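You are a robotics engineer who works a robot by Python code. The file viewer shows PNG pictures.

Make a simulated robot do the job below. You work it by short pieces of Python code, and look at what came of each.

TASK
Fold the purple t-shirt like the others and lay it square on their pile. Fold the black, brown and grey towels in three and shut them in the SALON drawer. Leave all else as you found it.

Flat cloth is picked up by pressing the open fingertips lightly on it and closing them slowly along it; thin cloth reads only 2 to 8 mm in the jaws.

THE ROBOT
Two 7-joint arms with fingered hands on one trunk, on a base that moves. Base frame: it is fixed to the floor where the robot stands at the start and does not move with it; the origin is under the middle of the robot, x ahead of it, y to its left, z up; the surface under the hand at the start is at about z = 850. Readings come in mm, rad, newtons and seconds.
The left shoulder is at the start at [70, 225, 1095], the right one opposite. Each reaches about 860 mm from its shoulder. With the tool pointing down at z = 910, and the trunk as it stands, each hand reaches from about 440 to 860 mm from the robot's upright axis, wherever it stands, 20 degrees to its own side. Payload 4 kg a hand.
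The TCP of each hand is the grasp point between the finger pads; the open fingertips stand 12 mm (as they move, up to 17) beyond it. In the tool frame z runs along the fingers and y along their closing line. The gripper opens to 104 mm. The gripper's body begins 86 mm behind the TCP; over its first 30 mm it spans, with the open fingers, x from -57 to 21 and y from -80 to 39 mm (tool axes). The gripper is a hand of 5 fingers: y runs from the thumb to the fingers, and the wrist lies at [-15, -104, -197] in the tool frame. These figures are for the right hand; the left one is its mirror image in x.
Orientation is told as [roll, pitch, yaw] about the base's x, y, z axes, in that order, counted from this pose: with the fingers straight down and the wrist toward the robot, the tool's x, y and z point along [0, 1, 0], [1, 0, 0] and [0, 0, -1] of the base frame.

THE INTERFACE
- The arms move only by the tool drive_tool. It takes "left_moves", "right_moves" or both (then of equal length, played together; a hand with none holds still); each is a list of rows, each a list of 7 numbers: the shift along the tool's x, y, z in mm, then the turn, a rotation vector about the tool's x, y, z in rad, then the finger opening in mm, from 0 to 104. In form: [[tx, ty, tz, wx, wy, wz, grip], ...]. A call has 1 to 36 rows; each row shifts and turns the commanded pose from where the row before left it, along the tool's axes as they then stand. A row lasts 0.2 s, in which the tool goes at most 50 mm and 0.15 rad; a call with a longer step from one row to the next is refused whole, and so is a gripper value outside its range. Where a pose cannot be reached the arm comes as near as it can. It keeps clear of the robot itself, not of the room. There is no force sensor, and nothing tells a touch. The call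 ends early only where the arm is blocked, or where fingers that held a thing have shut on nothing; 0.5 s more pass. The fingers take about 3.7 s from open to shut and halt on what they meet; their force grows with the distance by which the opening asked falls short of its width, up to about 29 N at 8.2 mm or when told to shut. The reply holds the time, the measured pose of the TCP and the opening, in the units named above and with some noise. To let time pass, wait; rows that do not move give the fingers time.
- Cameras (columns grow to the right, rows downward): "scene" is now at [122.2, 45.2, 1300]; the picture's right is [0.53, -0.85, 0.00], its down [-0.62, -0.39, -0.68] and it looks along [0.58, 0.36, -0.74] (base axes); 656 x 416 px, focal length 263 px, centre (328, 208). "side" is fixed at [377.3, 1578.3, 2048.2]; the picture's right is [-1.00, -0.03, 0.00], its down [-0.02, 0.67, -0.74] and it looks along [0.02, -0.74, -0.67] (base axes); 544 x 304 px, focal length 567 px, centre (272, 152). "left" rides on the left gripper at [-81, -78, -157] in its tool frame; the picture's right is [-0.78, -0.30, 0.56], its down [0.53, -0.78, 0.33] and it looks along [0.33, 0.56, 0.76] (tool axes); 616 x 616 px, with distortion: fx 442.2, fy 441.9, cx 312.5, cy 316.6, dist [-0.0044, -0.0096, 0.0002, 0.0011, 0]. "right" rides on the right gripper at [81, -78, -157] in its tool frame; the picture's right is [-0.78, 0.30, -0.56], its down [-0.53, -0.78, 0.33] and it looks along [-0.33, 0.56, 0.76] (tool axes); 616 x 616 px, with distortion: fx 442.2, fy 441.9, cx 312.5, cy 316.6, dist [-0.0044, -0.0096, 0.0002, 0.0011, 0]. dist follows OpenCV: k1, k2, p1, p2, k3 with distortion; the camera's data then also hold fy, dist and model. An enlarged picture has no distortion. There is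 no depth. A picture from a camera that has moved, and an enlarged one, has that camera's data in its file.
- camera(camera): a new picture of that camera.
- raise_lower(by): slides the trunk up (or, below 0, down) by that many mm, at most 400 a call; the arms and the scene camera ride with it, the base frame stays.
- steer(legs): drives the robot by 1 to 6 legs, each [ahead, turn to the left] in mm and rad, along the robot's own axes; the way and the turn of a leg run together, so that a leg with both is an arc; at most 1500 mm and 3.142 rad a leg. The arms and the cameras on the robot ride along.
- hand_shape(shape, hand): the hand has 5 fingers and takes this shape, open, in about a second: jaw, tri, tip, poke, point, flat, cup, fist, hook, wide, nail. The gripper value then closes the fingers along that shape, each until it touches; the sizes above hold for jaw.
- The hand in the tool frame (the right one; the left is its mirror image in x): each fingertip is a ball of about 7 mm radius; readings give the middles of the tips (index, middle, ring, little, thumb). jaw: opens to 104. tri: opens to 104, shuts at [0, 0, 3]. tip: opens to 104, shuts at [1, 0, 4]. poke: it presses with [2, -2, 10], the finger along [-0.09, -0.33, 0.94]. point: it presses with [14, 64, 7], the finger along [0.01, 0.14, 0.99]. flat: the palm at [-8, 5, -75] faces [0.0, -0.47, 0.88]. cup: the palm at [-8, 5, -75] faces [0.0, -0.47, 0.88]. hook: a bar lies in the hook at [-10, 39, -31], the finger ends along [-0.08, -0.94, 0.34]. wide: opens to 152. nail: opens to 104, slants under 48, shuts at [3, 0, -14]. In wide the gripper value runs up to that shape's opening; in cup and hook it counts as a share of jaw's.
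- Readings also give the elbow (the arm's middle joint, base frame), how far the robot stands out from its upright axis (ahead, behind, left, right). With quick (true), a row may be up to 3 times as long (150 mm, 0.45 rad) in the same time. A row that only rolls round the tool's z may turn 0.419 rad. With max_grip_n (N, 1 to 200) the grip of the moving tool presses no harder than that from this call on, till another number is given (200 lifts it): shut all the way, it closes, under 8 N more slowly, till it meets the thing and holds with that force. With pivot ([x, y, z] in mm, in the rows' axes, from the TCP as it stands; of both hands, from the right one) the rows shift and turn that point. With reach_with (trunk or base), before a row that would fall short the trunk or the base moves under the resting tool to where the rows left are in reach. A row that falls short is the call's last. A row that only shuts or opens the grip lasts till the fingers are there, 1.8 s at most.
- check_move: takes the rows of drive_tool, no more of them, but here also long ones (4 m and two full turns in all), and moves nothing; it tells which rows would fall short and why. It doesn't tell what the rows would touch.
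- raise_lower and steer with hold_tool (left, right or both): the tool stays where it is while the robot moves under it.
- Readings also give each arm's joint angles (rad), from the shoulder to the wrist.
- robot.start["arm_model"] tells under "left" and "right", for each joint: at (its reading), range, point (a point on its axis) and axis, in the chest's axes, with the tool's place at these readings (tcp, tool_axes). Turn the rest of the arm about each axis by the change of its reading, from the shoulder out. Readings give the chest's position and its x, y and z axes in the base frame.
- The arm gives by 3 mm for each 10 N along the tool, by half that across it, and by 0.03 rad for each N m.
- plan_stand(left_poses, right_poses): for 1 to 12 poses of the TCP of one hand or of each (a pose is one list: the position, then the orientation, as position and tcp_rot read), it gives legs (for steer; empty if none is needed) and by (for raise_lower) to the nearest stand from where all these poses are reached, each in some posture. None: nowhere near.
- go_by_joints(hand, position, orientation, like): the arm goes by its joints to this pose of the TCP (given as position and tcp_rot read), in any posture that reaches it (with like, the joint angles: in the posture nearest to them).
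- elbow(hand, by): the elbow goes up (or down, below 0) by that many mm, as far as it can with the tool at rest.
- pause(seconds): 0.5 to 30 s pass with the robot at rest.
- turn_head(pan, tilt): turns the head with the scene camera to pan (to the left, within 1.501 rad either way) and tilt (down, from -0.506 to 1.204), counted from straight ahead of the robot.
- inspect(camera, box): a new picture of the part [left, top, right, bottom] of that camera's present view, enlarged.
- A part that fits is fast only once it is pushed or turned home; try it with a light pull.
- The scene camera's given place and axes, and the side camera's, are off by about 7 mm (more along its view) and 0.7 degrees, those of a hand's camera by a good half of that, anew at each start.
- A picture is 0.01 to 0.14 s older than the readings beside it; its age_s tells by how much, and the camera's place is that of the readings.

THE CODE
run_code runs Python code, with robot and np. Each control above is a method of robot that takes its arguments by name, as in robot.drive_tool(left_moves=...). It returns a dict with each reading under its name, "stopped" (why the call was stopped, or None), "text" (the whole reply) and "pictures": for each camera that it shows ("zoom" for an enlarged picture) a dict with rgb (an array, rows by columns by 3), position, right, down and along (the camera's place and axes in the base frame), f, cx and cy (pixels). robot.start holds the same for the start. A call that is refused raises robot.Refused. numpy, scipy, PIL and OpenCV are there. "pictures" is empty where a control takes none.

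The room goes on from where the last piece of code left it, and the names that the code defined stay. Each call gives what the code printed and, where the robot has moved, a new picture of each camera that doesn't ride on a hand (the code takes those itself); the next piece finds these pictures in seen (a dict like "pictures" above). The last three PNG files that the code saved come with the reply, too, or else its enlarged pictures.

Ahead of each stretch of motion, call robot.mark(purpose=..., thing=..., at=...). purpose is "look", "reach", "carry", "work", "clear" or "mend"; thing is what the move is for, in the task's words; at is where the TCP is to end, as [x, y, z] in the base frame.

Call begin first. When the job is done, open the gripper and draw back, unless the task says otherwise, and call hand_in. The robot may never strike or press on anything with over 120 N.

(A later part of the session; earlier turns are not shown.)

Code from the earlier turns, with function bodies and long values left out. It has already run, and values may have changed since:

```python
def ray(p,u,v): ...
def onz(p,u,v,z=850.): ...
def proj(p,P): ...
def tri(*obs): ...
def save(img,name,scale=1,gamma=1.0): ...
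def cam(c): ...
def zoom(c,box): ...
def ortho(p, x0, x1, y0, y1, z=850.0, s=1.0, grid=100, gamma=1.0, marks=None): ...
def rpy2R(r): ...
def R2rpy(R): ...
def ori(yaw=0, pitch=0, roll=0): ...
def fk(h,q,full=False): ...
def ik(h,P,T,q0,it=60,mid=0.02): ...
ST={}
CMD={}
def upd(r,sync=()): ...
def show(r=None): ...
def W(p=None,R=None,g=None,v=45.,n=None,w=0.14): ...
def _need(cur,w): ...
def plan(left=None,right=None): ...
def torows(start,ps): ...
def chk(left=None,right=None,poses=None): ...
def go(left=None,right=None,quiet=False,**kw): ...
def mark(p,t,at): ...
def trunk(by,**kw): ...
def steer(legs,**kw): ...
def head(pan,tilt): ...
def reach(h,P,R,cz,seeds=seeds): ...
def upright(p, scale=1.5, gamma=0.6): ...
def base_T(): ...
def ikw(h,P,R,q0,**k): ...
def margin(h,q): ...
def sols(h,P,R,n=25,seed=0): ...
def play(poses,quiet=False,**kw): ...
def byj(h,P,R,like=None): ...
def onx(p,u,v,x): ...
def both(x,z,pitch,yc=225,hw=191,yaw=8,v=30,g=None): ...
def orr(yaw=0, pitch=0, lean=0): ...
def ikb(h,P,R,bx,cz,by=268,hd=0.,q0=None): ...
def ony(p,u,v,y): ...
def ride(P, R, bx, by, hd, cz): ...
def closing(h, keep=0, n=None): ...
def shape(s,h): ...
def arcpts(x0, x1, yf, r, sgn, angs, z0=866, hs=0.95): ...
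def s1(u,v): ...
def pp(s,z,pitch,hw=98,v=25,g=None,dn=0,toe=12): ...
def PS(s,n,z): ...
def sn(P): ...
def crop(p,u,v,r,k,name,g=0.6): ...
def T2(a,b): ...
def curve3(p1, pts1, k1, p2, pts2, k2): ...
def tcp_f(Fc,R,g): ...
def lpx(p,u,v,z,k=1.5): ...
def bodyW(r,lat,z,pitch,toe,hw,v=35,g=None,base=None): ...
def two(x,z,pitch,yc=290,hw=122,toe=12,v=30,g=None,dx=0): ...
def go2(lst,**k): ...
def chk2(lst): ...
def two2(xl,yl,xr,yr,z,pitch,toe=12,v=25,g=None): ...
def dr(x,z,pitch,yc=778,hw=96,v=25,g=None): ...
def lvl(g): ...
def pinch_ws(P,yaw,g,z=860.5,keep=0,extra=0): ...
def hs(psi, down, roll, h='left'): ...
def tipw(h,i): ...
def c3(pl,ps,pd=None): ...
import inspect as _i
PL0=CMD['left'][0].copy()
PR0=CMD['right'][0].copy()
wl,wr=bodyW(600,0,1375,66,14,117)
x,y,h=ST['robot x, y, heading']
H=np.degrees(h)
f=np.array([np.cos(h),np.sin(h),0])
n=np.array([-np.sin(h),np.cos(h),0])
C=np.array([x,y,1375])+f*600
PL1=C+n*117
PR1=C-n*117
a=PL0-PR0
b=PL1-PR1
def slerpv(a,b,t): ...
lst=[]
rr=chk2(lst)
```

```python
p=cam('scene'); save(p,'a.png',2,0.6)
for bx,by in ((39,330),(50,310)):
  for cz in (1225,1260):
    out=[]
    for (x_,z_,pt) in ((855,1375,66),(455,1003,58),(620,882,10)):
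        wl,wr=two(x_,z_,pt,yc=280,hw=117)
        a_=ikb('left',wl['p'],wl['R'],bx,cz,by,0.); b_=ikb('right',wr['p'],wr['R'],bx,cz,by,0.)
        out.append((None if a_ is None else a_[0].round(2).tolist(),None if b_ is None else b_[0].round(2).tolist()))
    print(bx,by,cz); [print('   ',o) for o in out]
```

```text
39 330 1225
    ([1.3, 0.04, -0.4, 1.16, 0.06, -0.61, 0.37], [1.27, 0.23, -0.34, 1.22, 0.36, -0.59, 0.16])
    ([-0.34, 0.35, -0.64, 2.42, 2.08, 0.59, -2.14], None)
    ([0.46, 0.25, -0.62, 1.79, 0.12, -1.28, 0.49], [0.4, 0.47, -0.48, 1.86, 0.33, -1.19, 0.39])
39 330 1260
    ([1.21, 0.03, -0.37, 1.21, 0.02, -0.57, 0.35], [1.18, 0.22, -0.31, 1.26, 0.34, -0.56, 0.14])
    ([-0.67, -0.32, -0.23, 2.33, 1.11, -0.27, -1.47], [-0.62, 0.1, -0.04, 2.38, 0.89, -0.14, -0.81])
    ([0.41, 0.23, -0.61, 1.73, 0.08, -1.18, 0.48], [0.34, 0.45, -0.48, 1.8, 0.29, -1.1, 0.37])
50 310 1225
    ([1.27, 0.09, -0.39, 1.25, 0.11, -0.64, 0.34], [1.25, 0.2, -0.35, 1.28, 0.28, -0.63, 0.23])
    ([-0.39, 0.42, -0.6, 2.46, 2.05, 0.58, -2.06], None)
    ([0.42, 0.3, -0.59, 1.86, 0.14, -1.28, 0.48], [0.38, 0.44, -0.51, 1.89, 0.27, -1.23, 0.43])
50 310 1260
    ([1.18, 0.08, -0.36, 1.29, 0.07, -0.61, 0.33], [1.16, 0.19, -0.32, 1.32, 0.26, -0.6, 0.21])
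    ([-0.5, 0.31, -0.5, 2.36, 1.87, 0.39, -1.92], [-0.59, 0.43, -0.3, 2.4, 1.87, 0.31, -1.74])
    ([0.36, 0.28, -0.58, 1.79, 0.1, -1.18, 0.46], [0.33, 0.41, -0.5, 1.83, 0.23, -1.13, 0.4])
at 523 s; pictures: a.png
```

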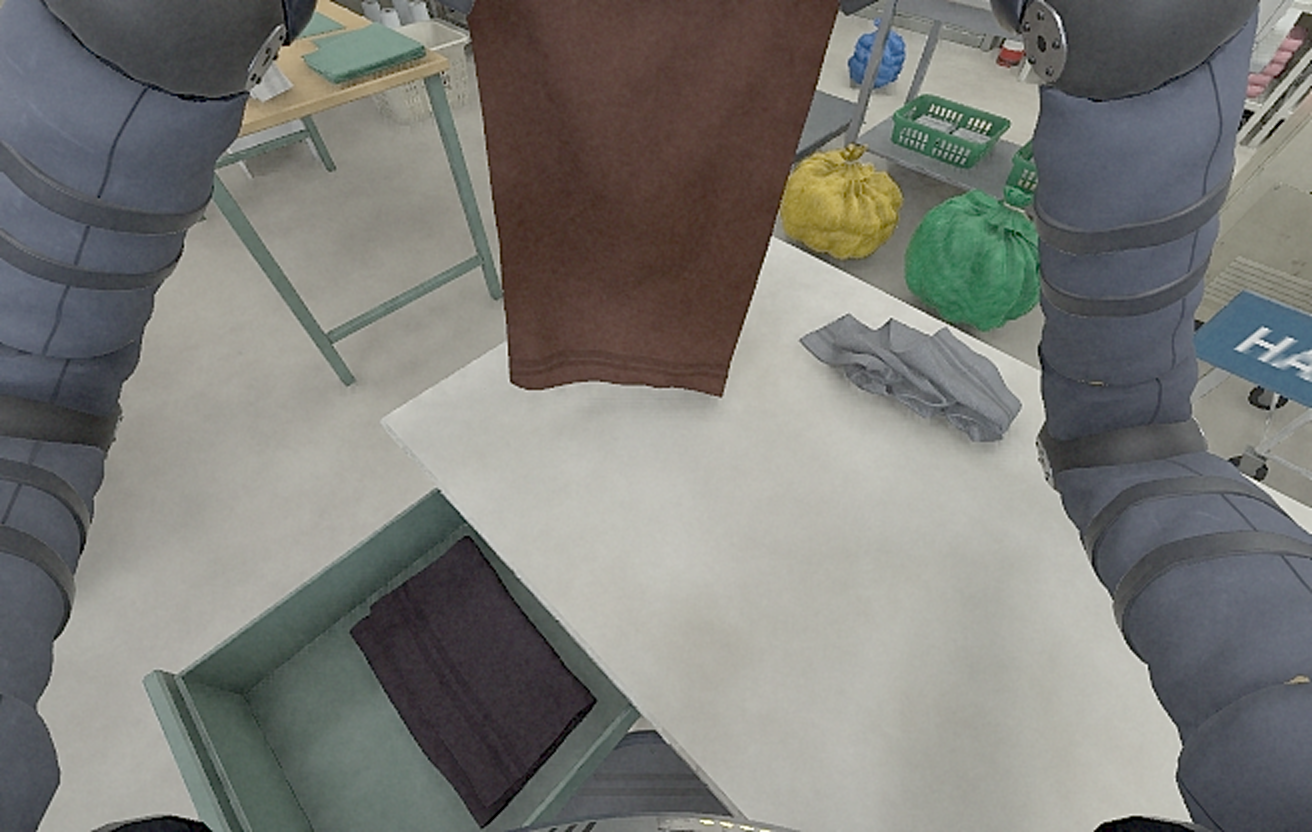

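```python
def onplane(p,u,v,P0,nrm):
    o,d=ray(p,u,v); t=((np.array(P0)-o)@nrm)/(d@nrm); return o+t*d
try:
    print(ray(p,100,100))
    for rr_ in (600,615,630):
        P0=np.array([129.3,416.5,0])+f*rr_
        A=onplane(p,511/2,384/2,P0,f); B=onplane(p,723/2,397/2,P0,f); M=onplane(p,620/2,384/2,P0,f)
        print(rr_,A.round(),B.round(),M.round(),np.linalg.norm(A-B))
except Exception as e: print(e)
s=cam('side'); save(s,'b.png',2,0.6)
```

```text
(array([ 224.9,  508.2, 1423.6]), array([ 0.05,  0.92, -0.4 ]))
600 [426. 973. 881.] [628. 763. 851.] [529. 866. 880.] 292.4415458448468
615 [433. 988. 863.] [641. 772. 833.] [539. 878. 863.] 301.82408331306726
630 [ 439. 1003.  846.] [654. 780. 815.] [548. 889. 845.] 311.20662078128777
at 524 s; pictures: b.png
```

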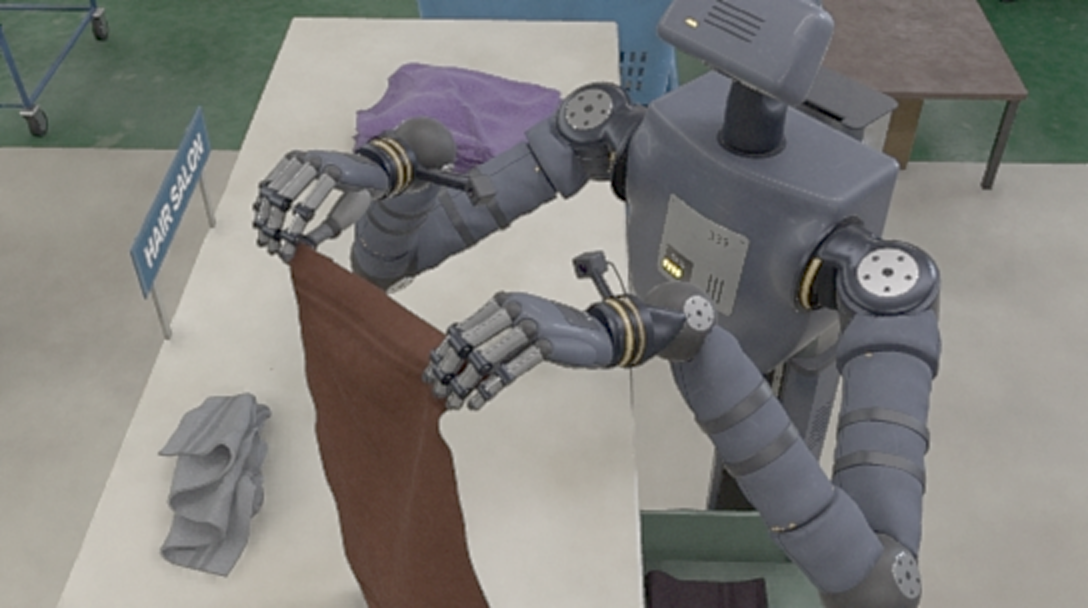

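```python
mark('carry','brown towel',[640,447,1410])
trunk(35)
r=steer([[-125,0],[0,-0.767]])
print(r['stopped']); print(CMD)
print(ST['left_fingertips'],ST['right_fingertips'])
```

```text
left [ 480.4  916.9 1409.8] rpy [ -0.29 -66.12  30.6 ] gap 6.8 q [1.23, 0.62, -0.654, 2.14, 0.22, -1.154, 0.857] elbow [92.0, 944.0, 1183.0]
right [ 643.4  750.1 1409.2] rpy [  0.   -65.78  58.21] gap 7.2 q [1.077, 0.387, -0.415, 2.128, 0.215, -1.197, 0.552] elbow [621.0, 413.0, 1130.0]
t 525.0 base [129.3, 416.5, 0.767] chest [132.0, 419.2, 1259.7]
left [ 636.8  449.2 1410. ] rpy [  0.29 -65.89 -14.5 ] gap 6.6 q [1.23, 0.627, -0.653, 2.135, 0.236, -1.141, 0.848] elbow [375.0, 740.0, 1183.0]
right [ 637.   215.9 1410. ] rpy [ -0.11 -65.89  14.32] gap 4.2 q [1.077, 0.387, -0.414, 2.129, 0.215, -1.199, 0.55] elbow [389.0, -11.0, 1130.0]
t 529.0 base [43.6, 332.6, -0.004] chest [39.9, 332.8, 1259.8]
None
{'left': [array([ 636.8,  449.2, 1410. ]), array([[ 0.25,  0.4 ,  0.88],
       [ 0.97, -0.1 , -0.22],
       [ 0.  ,  0.91, -0.41]]), 0.0], 'right': [array([ 637. ,  215.9, 1410. ]), array([[-0.25,  0.4 ,  0.88],
       [ 0.97,  0.1 ,  0.22],
       [-0.  ,  0.91, -0.41]]), 0.0]}
[[-5.4, 11.5, 3.6], [11.5, 10.2, 2.9], [28.6, 6.5, -0.6], [41.1, 8.0, -11.7], [-2.9, -4.0, 1.2]] [[7.2, 9.1, 3.5], [-11.5, 7.3, 3.3], [-28.2, 5.2, -0.4], [-43.2, 7.7, -11.8], [-2.6, -4.8, 1.1]]
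at 529 s; pictures: scene, side
```

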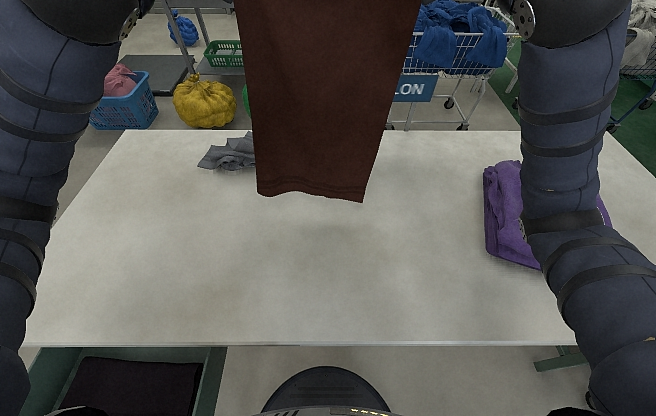

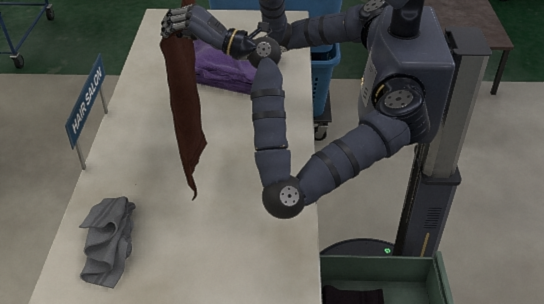

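```python
save(zoom('right',[200,280,420,500]),'a.png',1,0.6); save(zoom('left',[220,280,440,500]),'b.png',1,0.6)
lst=[two(855,1385,66,yc=278,hw=116,toe=13,v=22)]
lst2=[two(835,1365,66,yc=278,hw=116,toe=13,v=20),two(770,1315,64,yc=278,hw=116,toe=13),two(700,1245,62,yc=278,hw=116,toe=13),two(455,998,58,yc=278,hw=116,toe=13)]
print(chk2(lst+lst2)['text'][:300])
```

```text
check 32 rows: every row is in reach
left fingertips at the last pose, as now bent (base frame): [[463.0, 386.0, 1006.0], [465.0, 403.0, 1005.0], [465.0, 420.0, 1004.0], [459.0, 436.0, 1012.0], [453.0, 391.0, 995.0]]
right fingertips at the last pose, as now bent (base frame): [[462.0, 170.0, 1005.0], [462.0, 153.0, 1002.0], [464.0, 136.0, 1002.0], [458.0, 119.0, 1010.0], [454.0, 160.0, 994.0]]
every row is in reach
left fingertips at the last pose, as now bent (base frame): [[463.0, 386.0, 1006.0], [465.0, 403.0, 1005.0], [465.0, 420.0, 1004.0], [459.0, 436.0, 1012.0], [453.0, 391.0, 995.0]]
right fingertips at the last pose, as now bent (base frame): [[462.0, 170.0, 1005.0], [462.0, 153.
at 533 s; pictures: scene, side, a.png, b.png
```

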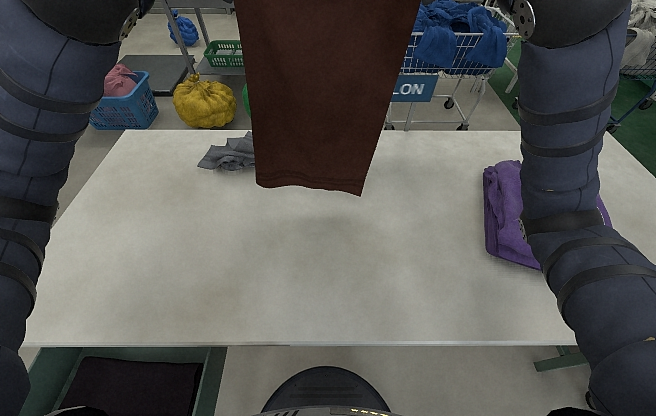

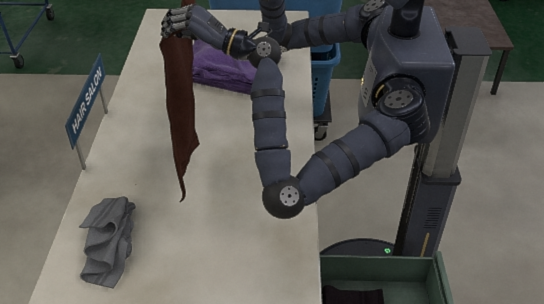

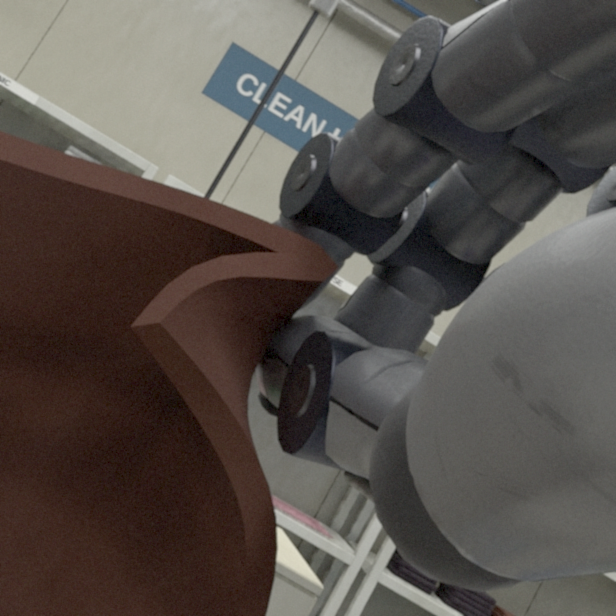

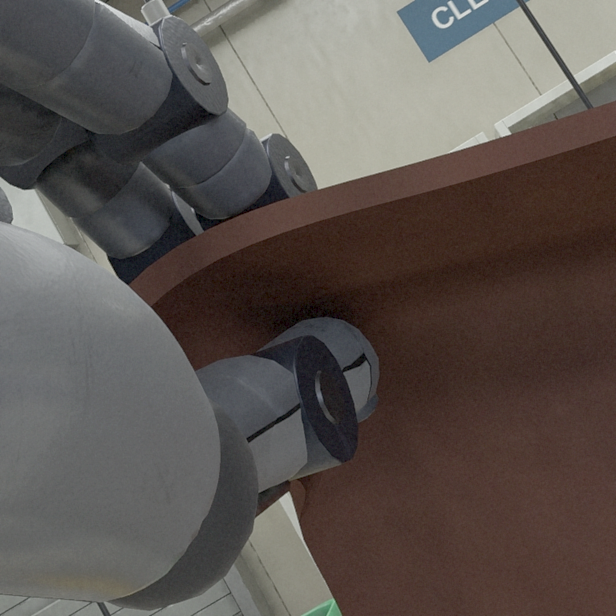

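```python
mark('work','brown towel',[850,386,1380])
r=go2([two(760,1398,66,yc=296,hw=116,toe=13,v=22),two(825,1390,66,yc=277,hw=116,toe=13,v=15),two(850,1380,66,yc=270,hw=116,toe=13,v=8)])
print(ST['left_fingertips'],ST['right_fingertips'])
```

```text
left [ 849.6  385.9 1380.1] rpy [  0.69 -66.18 -13.81] gap 6.6 q [1.339, 0.223, -0.757, 1.229, -0.012, -0.585, 0.813] elbow [430.0, 616.0, 1200.0]
right [ 849.9  154.1 1379.5] rpy [ -0.4  -65.78  13.58] gap 4.0 q [1.23, 0.356, -0.485, 1.274, 0.407, -0.518, 0.3] elbow [409.0, 0.0, 1173.0]
t 536.2 base [43.6, 332.6, -0.004] chest [39.7, 332.7, 1260.7]
[[-5.4, 11.5, 3.6], [11.5, 10.2, 2.9], [28.6, 6.5, -0.6], [41.1, 8.0, -11.7], [-2.9, -4.0, 1.2]] [[6.1, 10.0, 3.9], [-10.3, 6.1, 2.1], [-27.1, 3.4, -0.2], [-43.0, 6.0, -11.5], [-2.6, -4.8, 1.1]]
at 536 s; pictures: scene, side
```

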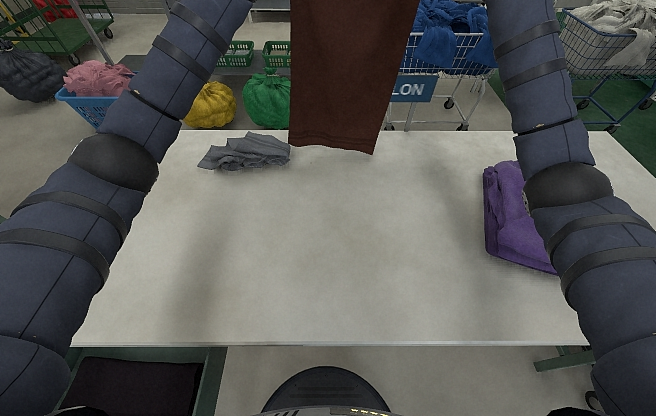

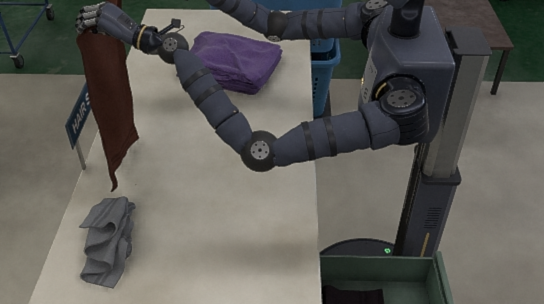

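```python
k=dict(yc=270,hw=116,toe=13)
lst2=[two(828,1360,66,v=18,**k),two(765,1310,64,v=25,**k),two(695,1240,62,**k),two(455,998,58,**k)]
rr=chk2(lst2); print(rr['text'][:100])
if 'every row' in rr['text']:
    mark('work','brown towel',[455,386,998])
    r=go2(lst2)
    print(ST['left_fingertips'],ST['right_fingertips'])
    p=cam('scene'); save(p,'a.png',2,0.6); save(ortho(p,280,980,0,620,852,1.4,50,0.6),'b.png',1,1)
```

```text
check 22 rows: every row is in reach
left fingertips at the last pose, as now bent (base frame): [[463.0, 378.0, 1005.0], [465.0, 395.0, 1005.0], [465.0, 413.0, 1003.0], [459.0, 429.0, 1011.0], [453.0, 384.0, 994.0]]
right fingertips at the last pose, as now bent (base frame): [[462.0, 162.0, 1004.0], [462.0, 144.0, 1002.0], [463.0, 127.0, 1001.0], [458.0, 111.0, 1009.0], [454.0, 152.0, 994.0]]
every row is in reach
left fingertips at the last pose, as now bent (base frame): [[463.0, 378.0, 10
left [455.1 386.3 998.8] rpy [ -0.29 -58.33 -12.72] gap 6.5 q [-0.051, 0.597, -0.998, 2.3, -1.281, -0.911, 1.419] elbow [108.0, 729.0, 978.0]
right [454.8 153.9 998.6] rpy [  0.17 -58.1   12.72] gap 3.9 q [-0.621, 0.284, -0.072, 2.367, -0.293, -0.056, 0.48] elbow [-60.0, 17.0, 991.0]
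t 543.5 base [43.6, 332.6, -0.004] chest [39.9, 332.6, 1260.1]
[[-5.4, 11.5, 3.6], [11.5, 10.2, 2.9], [28.6, 6.5, -0.6], [41.1, 8.0, -11.7], [-2.9, -4.0, 1.2]] [[6.1, 10.0, 3.9], [-10.3, 6.1, 2.1], [-27.1, 3.4, -0.2], [-43.0, 6.0, -11.5], [-2.6, -4.8, 1.1]]
at 544 s; pictures: scene, side, a.png, b.png
```

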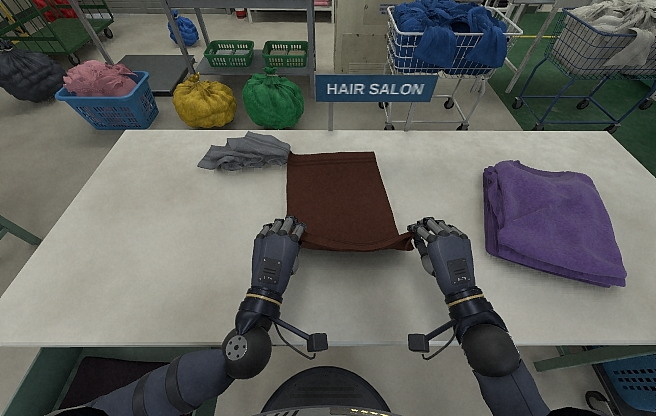

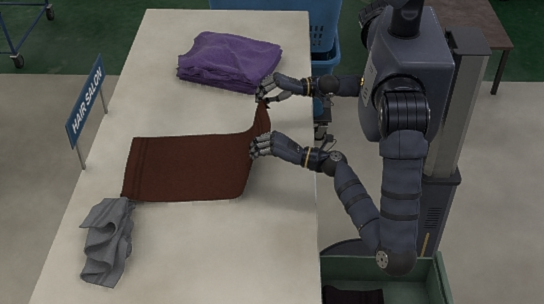

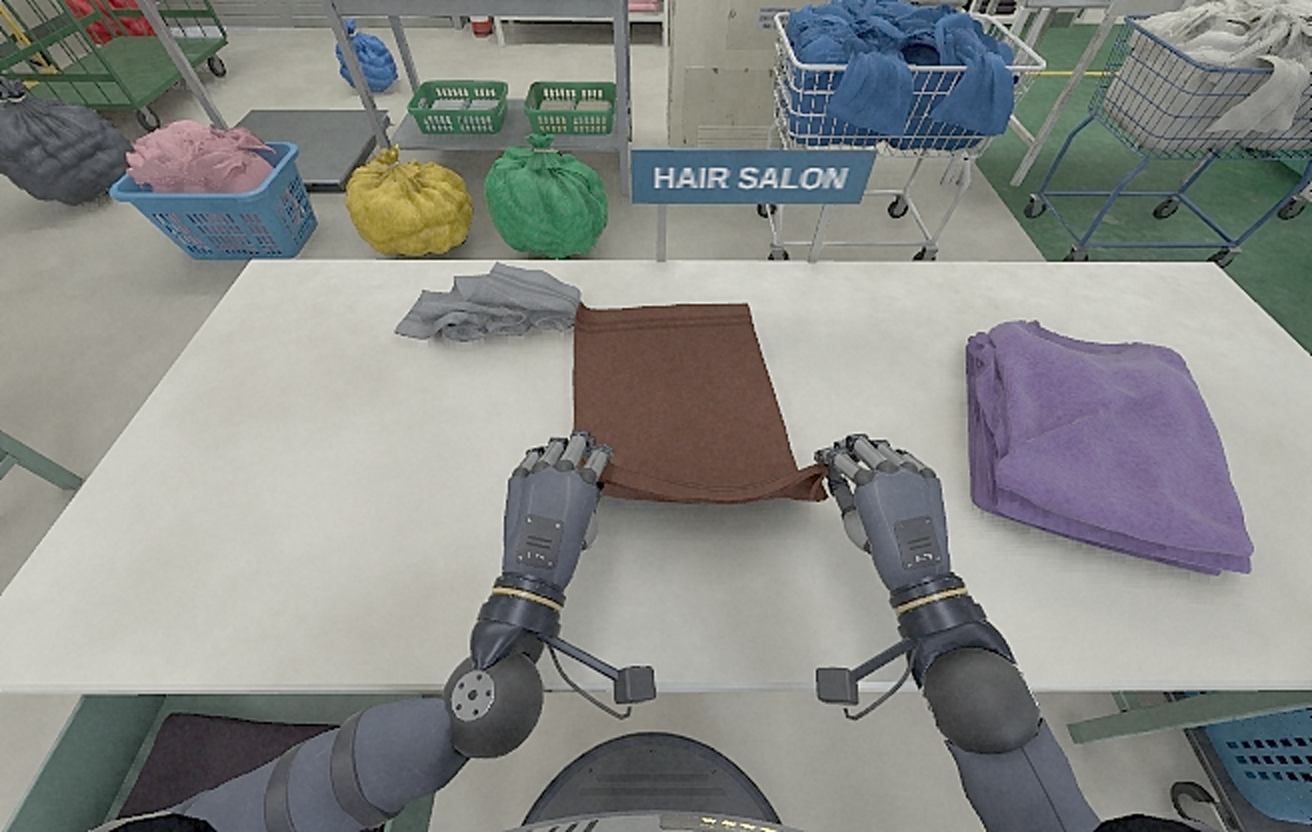

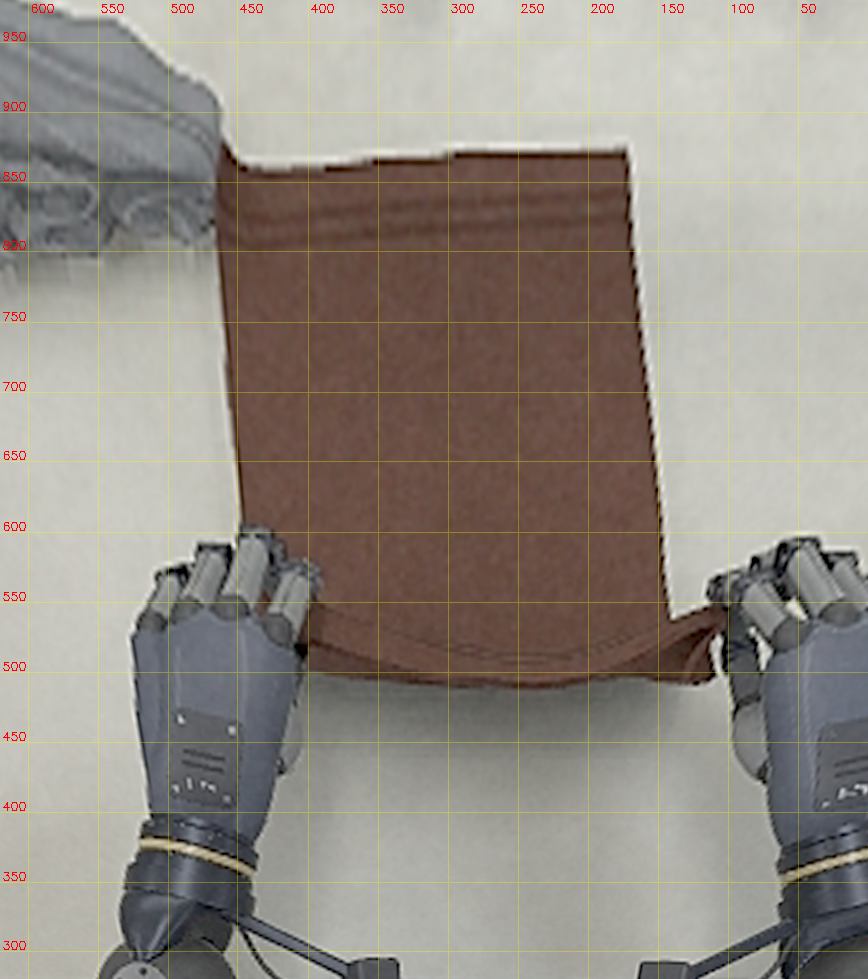

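```python
lst=[two2(495,390,503,158,1002,50,v=22),two2(545,394,562,163,985,36,v=22),two2(578,397,604,166,945,22,v=20),two2(588,398,618,168,908,12,v=16)]
rr=chk2(lst); print(rr['text'][:100])
if 'every row' in rr['text']:
    mark('work','brown towel',[588,398,908])
    r=go2(lst)
    print(ST['left_fingertips'],ST['right_fingertips'])
    p=cam('scene'); save(ortho(p,380,930,50,550,856,1.8,50,0.6),'a.png',1,1); save(zoom('side',[100,100,290,230]),'b.png',1.5,0.6); save(cam('right'),'c.png',1,0.6)
```

```text
check 12 rows: every row is in reach
left fingertips at the last pose, as now bent (base frame): [[599.0, 390.0, 907.0], [601.0, 407.0, 908.0], [600.0, 425.0, 910.0], [602.0, 439.0, 922.0], [584.0, 396.0, 907.0]]
right fingertips at the last pose, as now bent (base frame): [[627.0, 176.0, 906.0], [626.0, 159.0, 907.0], [628.0, 142.0, 909.0], [630.0, 127.0, 921.0], [615.0, 166.0, 906.0]]
every row is in reach
left fingertips at the last pose, as now bent (base frame): [[599.0, 390.0, 90
left [588.3 398.3 908.6] rpy [ -0.11 -12.09 -11.97] gap 4.6 q [0.531, 0.456, -0.88, 1.915, 0.122, -1.239, 0.794] elbow [275.0, 688.0, 1005.0]
right [618.1 168.6 908.7] rpy [ -0.11 -12.09  12.2 ] gap 3.8 q [0.349, 0.45, -0.466, 1.866, 0.286, -1.136, 0.377] elbow [228.0, -29.0, 983.0]
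t 546.7 base [43.6, 332.6, -0.004] chest [39.9, 332.6, 1259.8]
[[-4.7, 9.5, 3.8], [11.7, 9.4, 3.1], [28.5, 5.2, -0.4], [42.0, 6.9, -12.2], [-1.7, -5.8, 1.8]] [[6.8, 8.5, 4.2], [-10.3, 6.1, 2.1], [-27.1, 3.4, -0.2], [-43.0, 6.0, -11.5], [-1.9, -2.6, 0.7]]
at 547 s; pictures: scene, side, a.png, b.png, c.png
```

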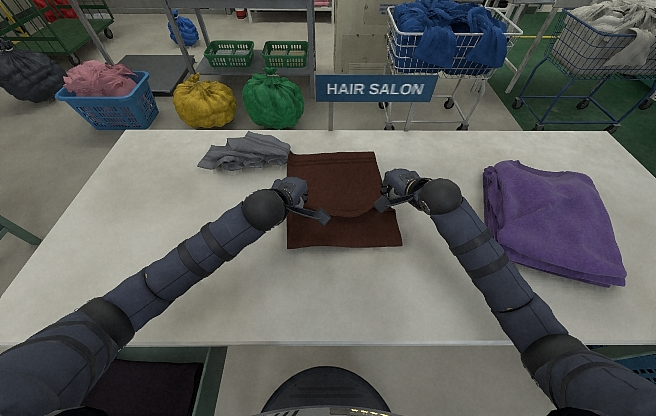

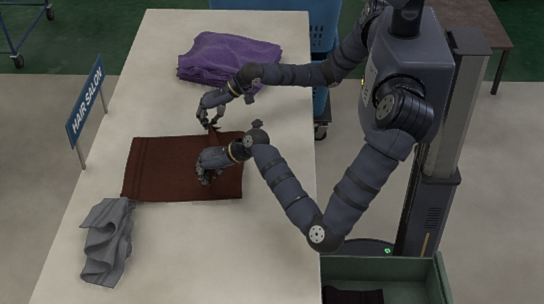

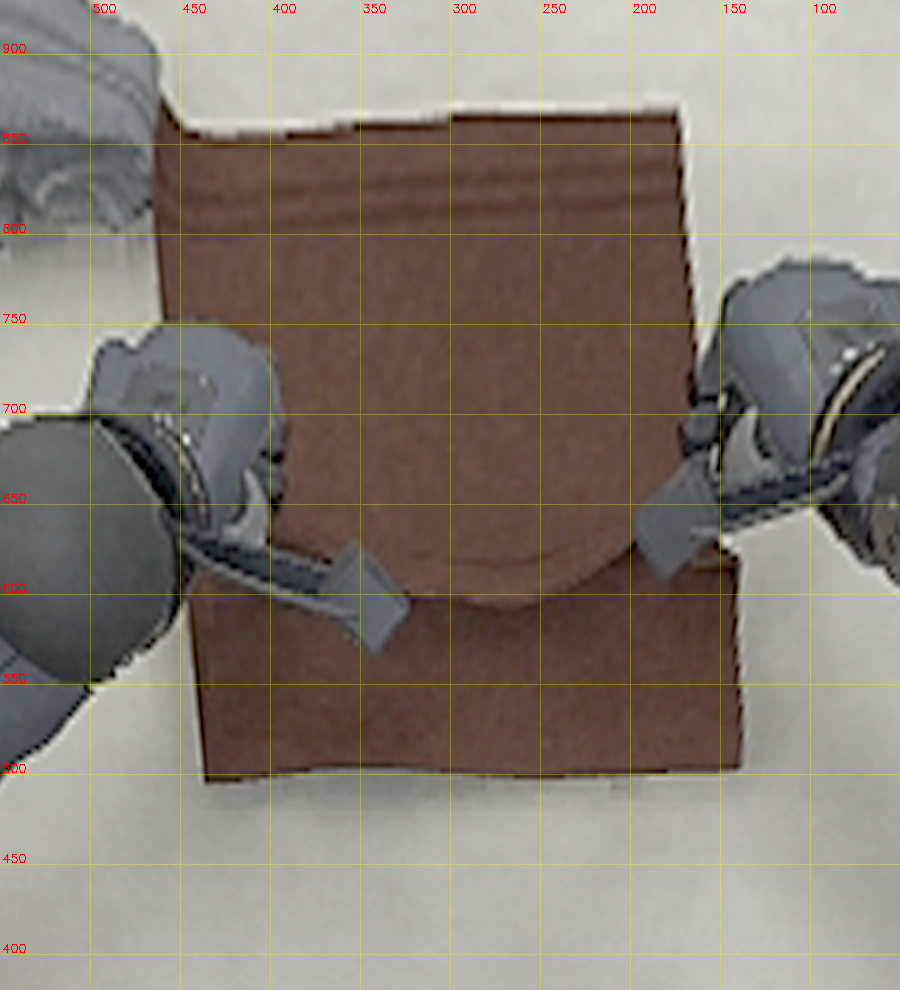

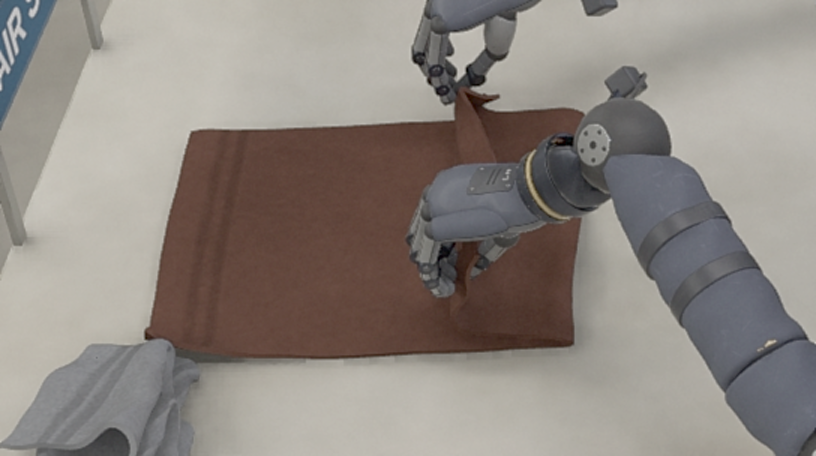

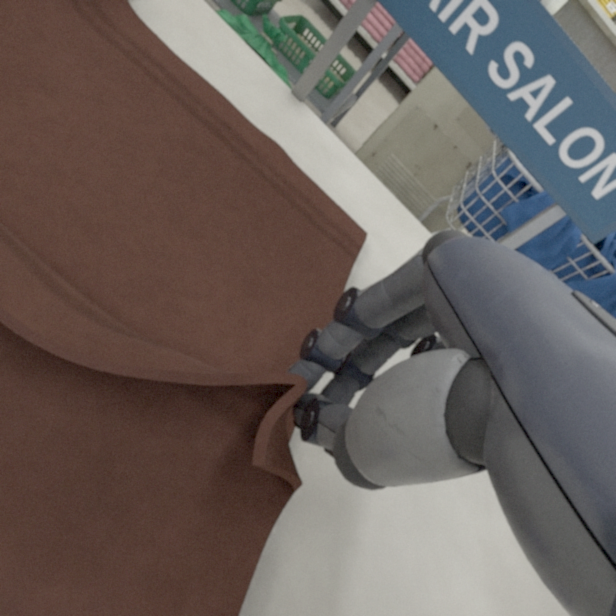

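```python
lst=[two2(608,405,636,173,896,10,v=14),two2(622,409,650,177,882,8,v=12)]
rr=chk2(lst); print(rr['text'][:100])
if 'every row' in rr['text']:
    mark('work','brown towel',[622,409,882])
    r=go2(lst)
    print(ST['left_fingertips'],ST['right_fingertips'])
    p=cam('scene'); save(ortho(p,380,930,50,550,858,1.8,50,0.6),'a.png',1,1); save(zoom('side',[100,100,290,230]),'b.png',1.5,0.6); save(cam('right'),'c.png',1,0.6)
```

```text
check 4 rows: every row is in reach
left fingertips at the last pose, as now bent (base frame): [[632.0, 402.0, 880.0], [634.0, 418.0, 881.0], [633.0, 436.0, 883.0], [636.0, 450.0, 895.0], [616.0, 409.0, 880.0]]
right fingertips at the last pose, as now bent (base frame): [[658.0, 185.0, 879.0], [658.0, 168.0, 881.0], [660.0, 151.0, 883.0], [663.0, 136.0, 895.0], [648.0, 175.0, 881.0]]
every row is in reach
left fingertips at the last pose, as now bent (base frame): [[632.0, 402.0, 88
left [622.6 409.4 882.3] rpy [ -0.17  -8.31 -12.09] gap 4.6 q [0.585, 0.428, -0.867, 1.73, 0.222, -1.162, 0.723] elbow [291.0, 680.0, 1011.0]
right [650.1 177.2 882.7] rpy [ 0.11 -8.31 11.69] gap 3.8 q [0.445, 0.379, -0.503, 1.669, 0.302, -1.119, 0.34] elbow [258.0, -7.0, 988.0]
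t 548.0 base [43.6, 332.6, -0.004] chest [40.3, 332.8, 1259.8]
[[-4.7, 9.5, 3.8], [11.7, 9.4, 3.1], [28.5, 5.2, -0.4], [42.0, 6.9, -12.2], [-1.7, -5.8, 1.8]] [[6.8, 8.5, 4.2], [-10.3, 6.1, 2.1], [-27.1, 3.4, -0.2], [-43.0, 6.0, -11.5], [-1.9, -2.6, 0.7]]
at 548 s; pictures: scene, side, a.png, b.png, c.png
```

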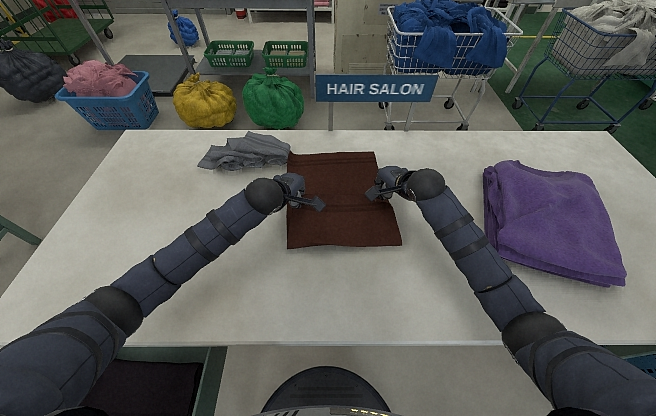

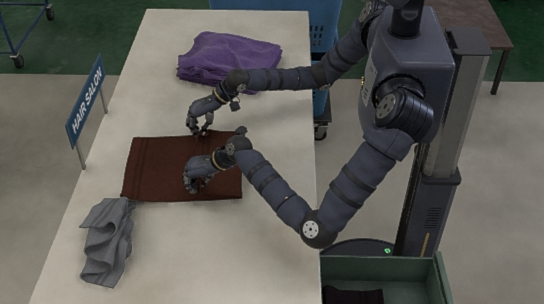

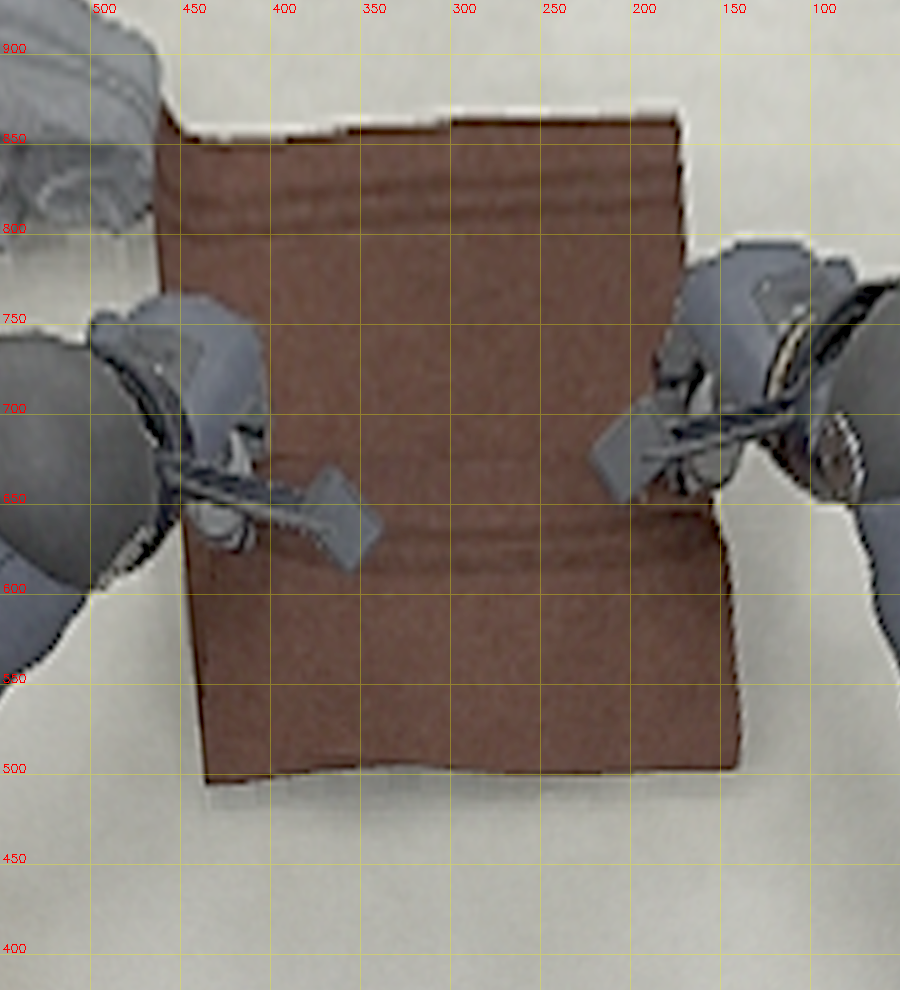

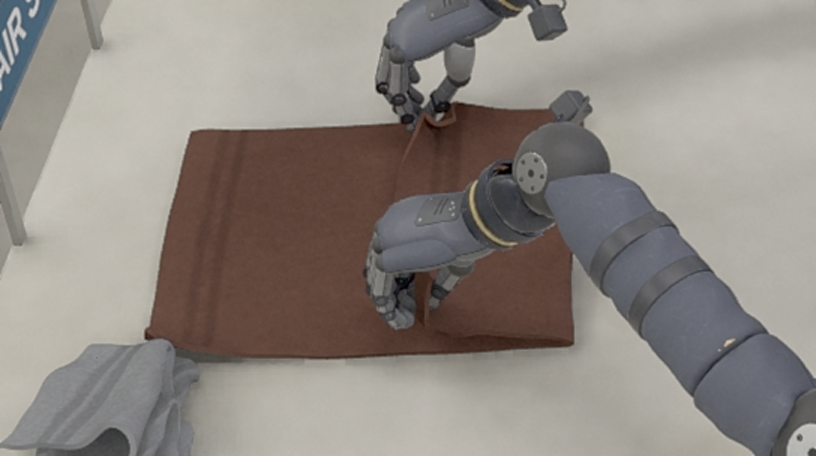

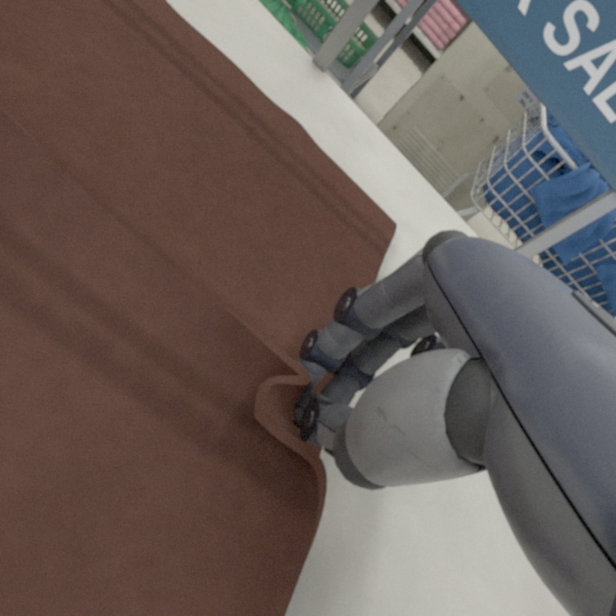

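```python
for bx in (40,70,90):
  for cz in (1260,1225,1190,1160):
    a_=ikb('left',[822,400,860.5],ori(-3,2),bx,cz,332.6,0.); b_=ikb('right',[834,205,860.5],ori(11,2),bx,cz,332.6,0.)
    print(bx,cz,None if a_ is None else a_[0].round(2).tolist(),None if b_ is None else b_[0].round(2).tolist())
```

```text
40 1260 None None
40 1225 [1.19, -0.15, -0.59, 0.26, 0.28, -0.76, 0.34] None
40 1190 [1.16, -0.09, -0.6, 0.47, 0.28, -0.92, 0.37] [1.19, 0.01, -0.57, 0.4, 0.52, -0.85, 0.02]
40 1160 [1.17, -0.07, -0.61, 0.56, 0.3, -1.01, 0.38] [1.2, 0.04, -0.58, 0.51, 0.51, -0.94, 0.06]
70 1260 [0.98, -0.06, -0.61, 0.61, 0.2, -0.87, 0.43] [1.0, 0.05, -0.58, 0.57, 0.45, -0.81, 0.09]
70 1225 [0.98, -0.03, -0.61, 0.73, 0.21, -0.99, 0.44] [1.01, 0.09, -0.59, 0.7, 0.45, -0.92, 0.13]
70 1190 [1.01, -0.01, -0.61, 0.82, 0.24, -1.08, 0.44] [1.03, 0.11, -0.59, 0.79, 0.46, -1.02, 0.15]
70 1160 [1.04, 0.01, -0.62, 0.87, 0.26, -1.16, 0.44] [1.05, 0.13, -0.59, 0.84, 0.47, -1.09, 0.17]
90 1260 [0.89, -0.01, -0.61, 0.81, 0.16, -0.97, 0.47] [0.91, 0.11, -0.59, 0.78, 0.42, -0.9, 0.16]
90 1225 [0.91, 0.01, -0.61, 0.9, 0.19, -1.07, 0.47] [0.93, 0.14, -0.59, 0.88, 0.43, -1.0, 0.18]
90 1190 [0.94, 0.03, -0.62, 0.97, 0.22, -1.16, 0.47] [0.95, 0.16, -0.59, 0.95, 0.44, -1.08, 0.2]
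90 1160 [0.97, 0.04, -0.62, 1.02, 0.25, -1.23, 0.47] [0.99, 0.17, -0.59, 1.0, 0.46, -1.15, 0.21]
at 548 s; pictures: none, as the robot has not moved
```

```python
mark('clear','brown towel',[720,405,965])
lst=[two2(634,410,662,176,882,8,v=4,g=24),two2(660,412,688,170,886,8,v=13,g=30),two2(685,410,708,175,915,6,v=25,g=36),two2(720,402,735,195,965,4,v=30,g=48)]
lst[0]=(W(lst[0][0]['p'],lst[0][0]['R'],g=24,n=4),W(lst[0][1]['p'],lst[0][1]['R'],g=24,n=4))
r=go2(lst)
mark('reach','brown towel',[765,402,930])
trunk(-35); r=steer([[45,0]]); print(r['stopped'])
p=cam('scene'); save(ortho(p,380,930,50,550,856,1.8,50,0.6),'a.png',1,1); pl=cam('left'); pr=cam('right'); save(pl,'b.png',1.5,0.6); save(pr,'c.png',1.5,0.6)
```

```text
left [720.4 403.  965.1] rpy [ -0.11  -4.18 -12.09] gap 47.2 q [0.92, 0.279, -0.824, 1.372, 0.463, -1.239, 0.527] elbow [374.0, 633.0, 1076.0]
right [735.2 195.  965. ] rpy [ 0.   -4.3  12.09] gap 46.4 q [0.813, 0.246, -0.518, 1.342, 0.41, -1.262, 0.239] elbow [354.0, 35.0, 1051.0]
t 551.8 base [43.6, 332.6, -0.004] chest [39.8, 332.7, 1260.2]
left [720.2 402.8 930.8] rpy [  0.    -4.3  -12.09] gap 47.2 q [0.925, 0.281, -0.831, 1.372, 0.468, -1.237, 0.532] elbow [375.0, 634.0, 1042.0]
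right [735.2 194.7 930.7] rpy [ 0.   -4.3  12.09] gap 46.4 q [0.817, 0.251, -0.527, 1.34, 0.415, -1.258, 0.246] elbow [355.0, 34.0, 1017.0]
t 552.9 base [43.6, 332.6, -0.004] chest [39.2, 332.6, 1224.8]
left [768.3 402.4 928. ] rpy [ -0.11  -4.01 -12.2 ] gap 47.4 q [0.925, 0.281, -0.831, 1.368, 0.468, -1.237, 0.532] elbow [421.0, 633.0, 1042.0]
right [783.2 194.3 928. ] rpy [ 0.11 -4.13 12.09] gap 46.5 q [0.817, 0.251, -0.527, 1.339, 0.415, -1.258, 0.244] elbow [401.0, 34.0, 1017.0]
t 554.4 base [86.5, 332.6, -0.005] chest [87.9, 332.4, 1224.7]
None
at 554 s; pictures: scene, side, a.png, b.png, c.png
```

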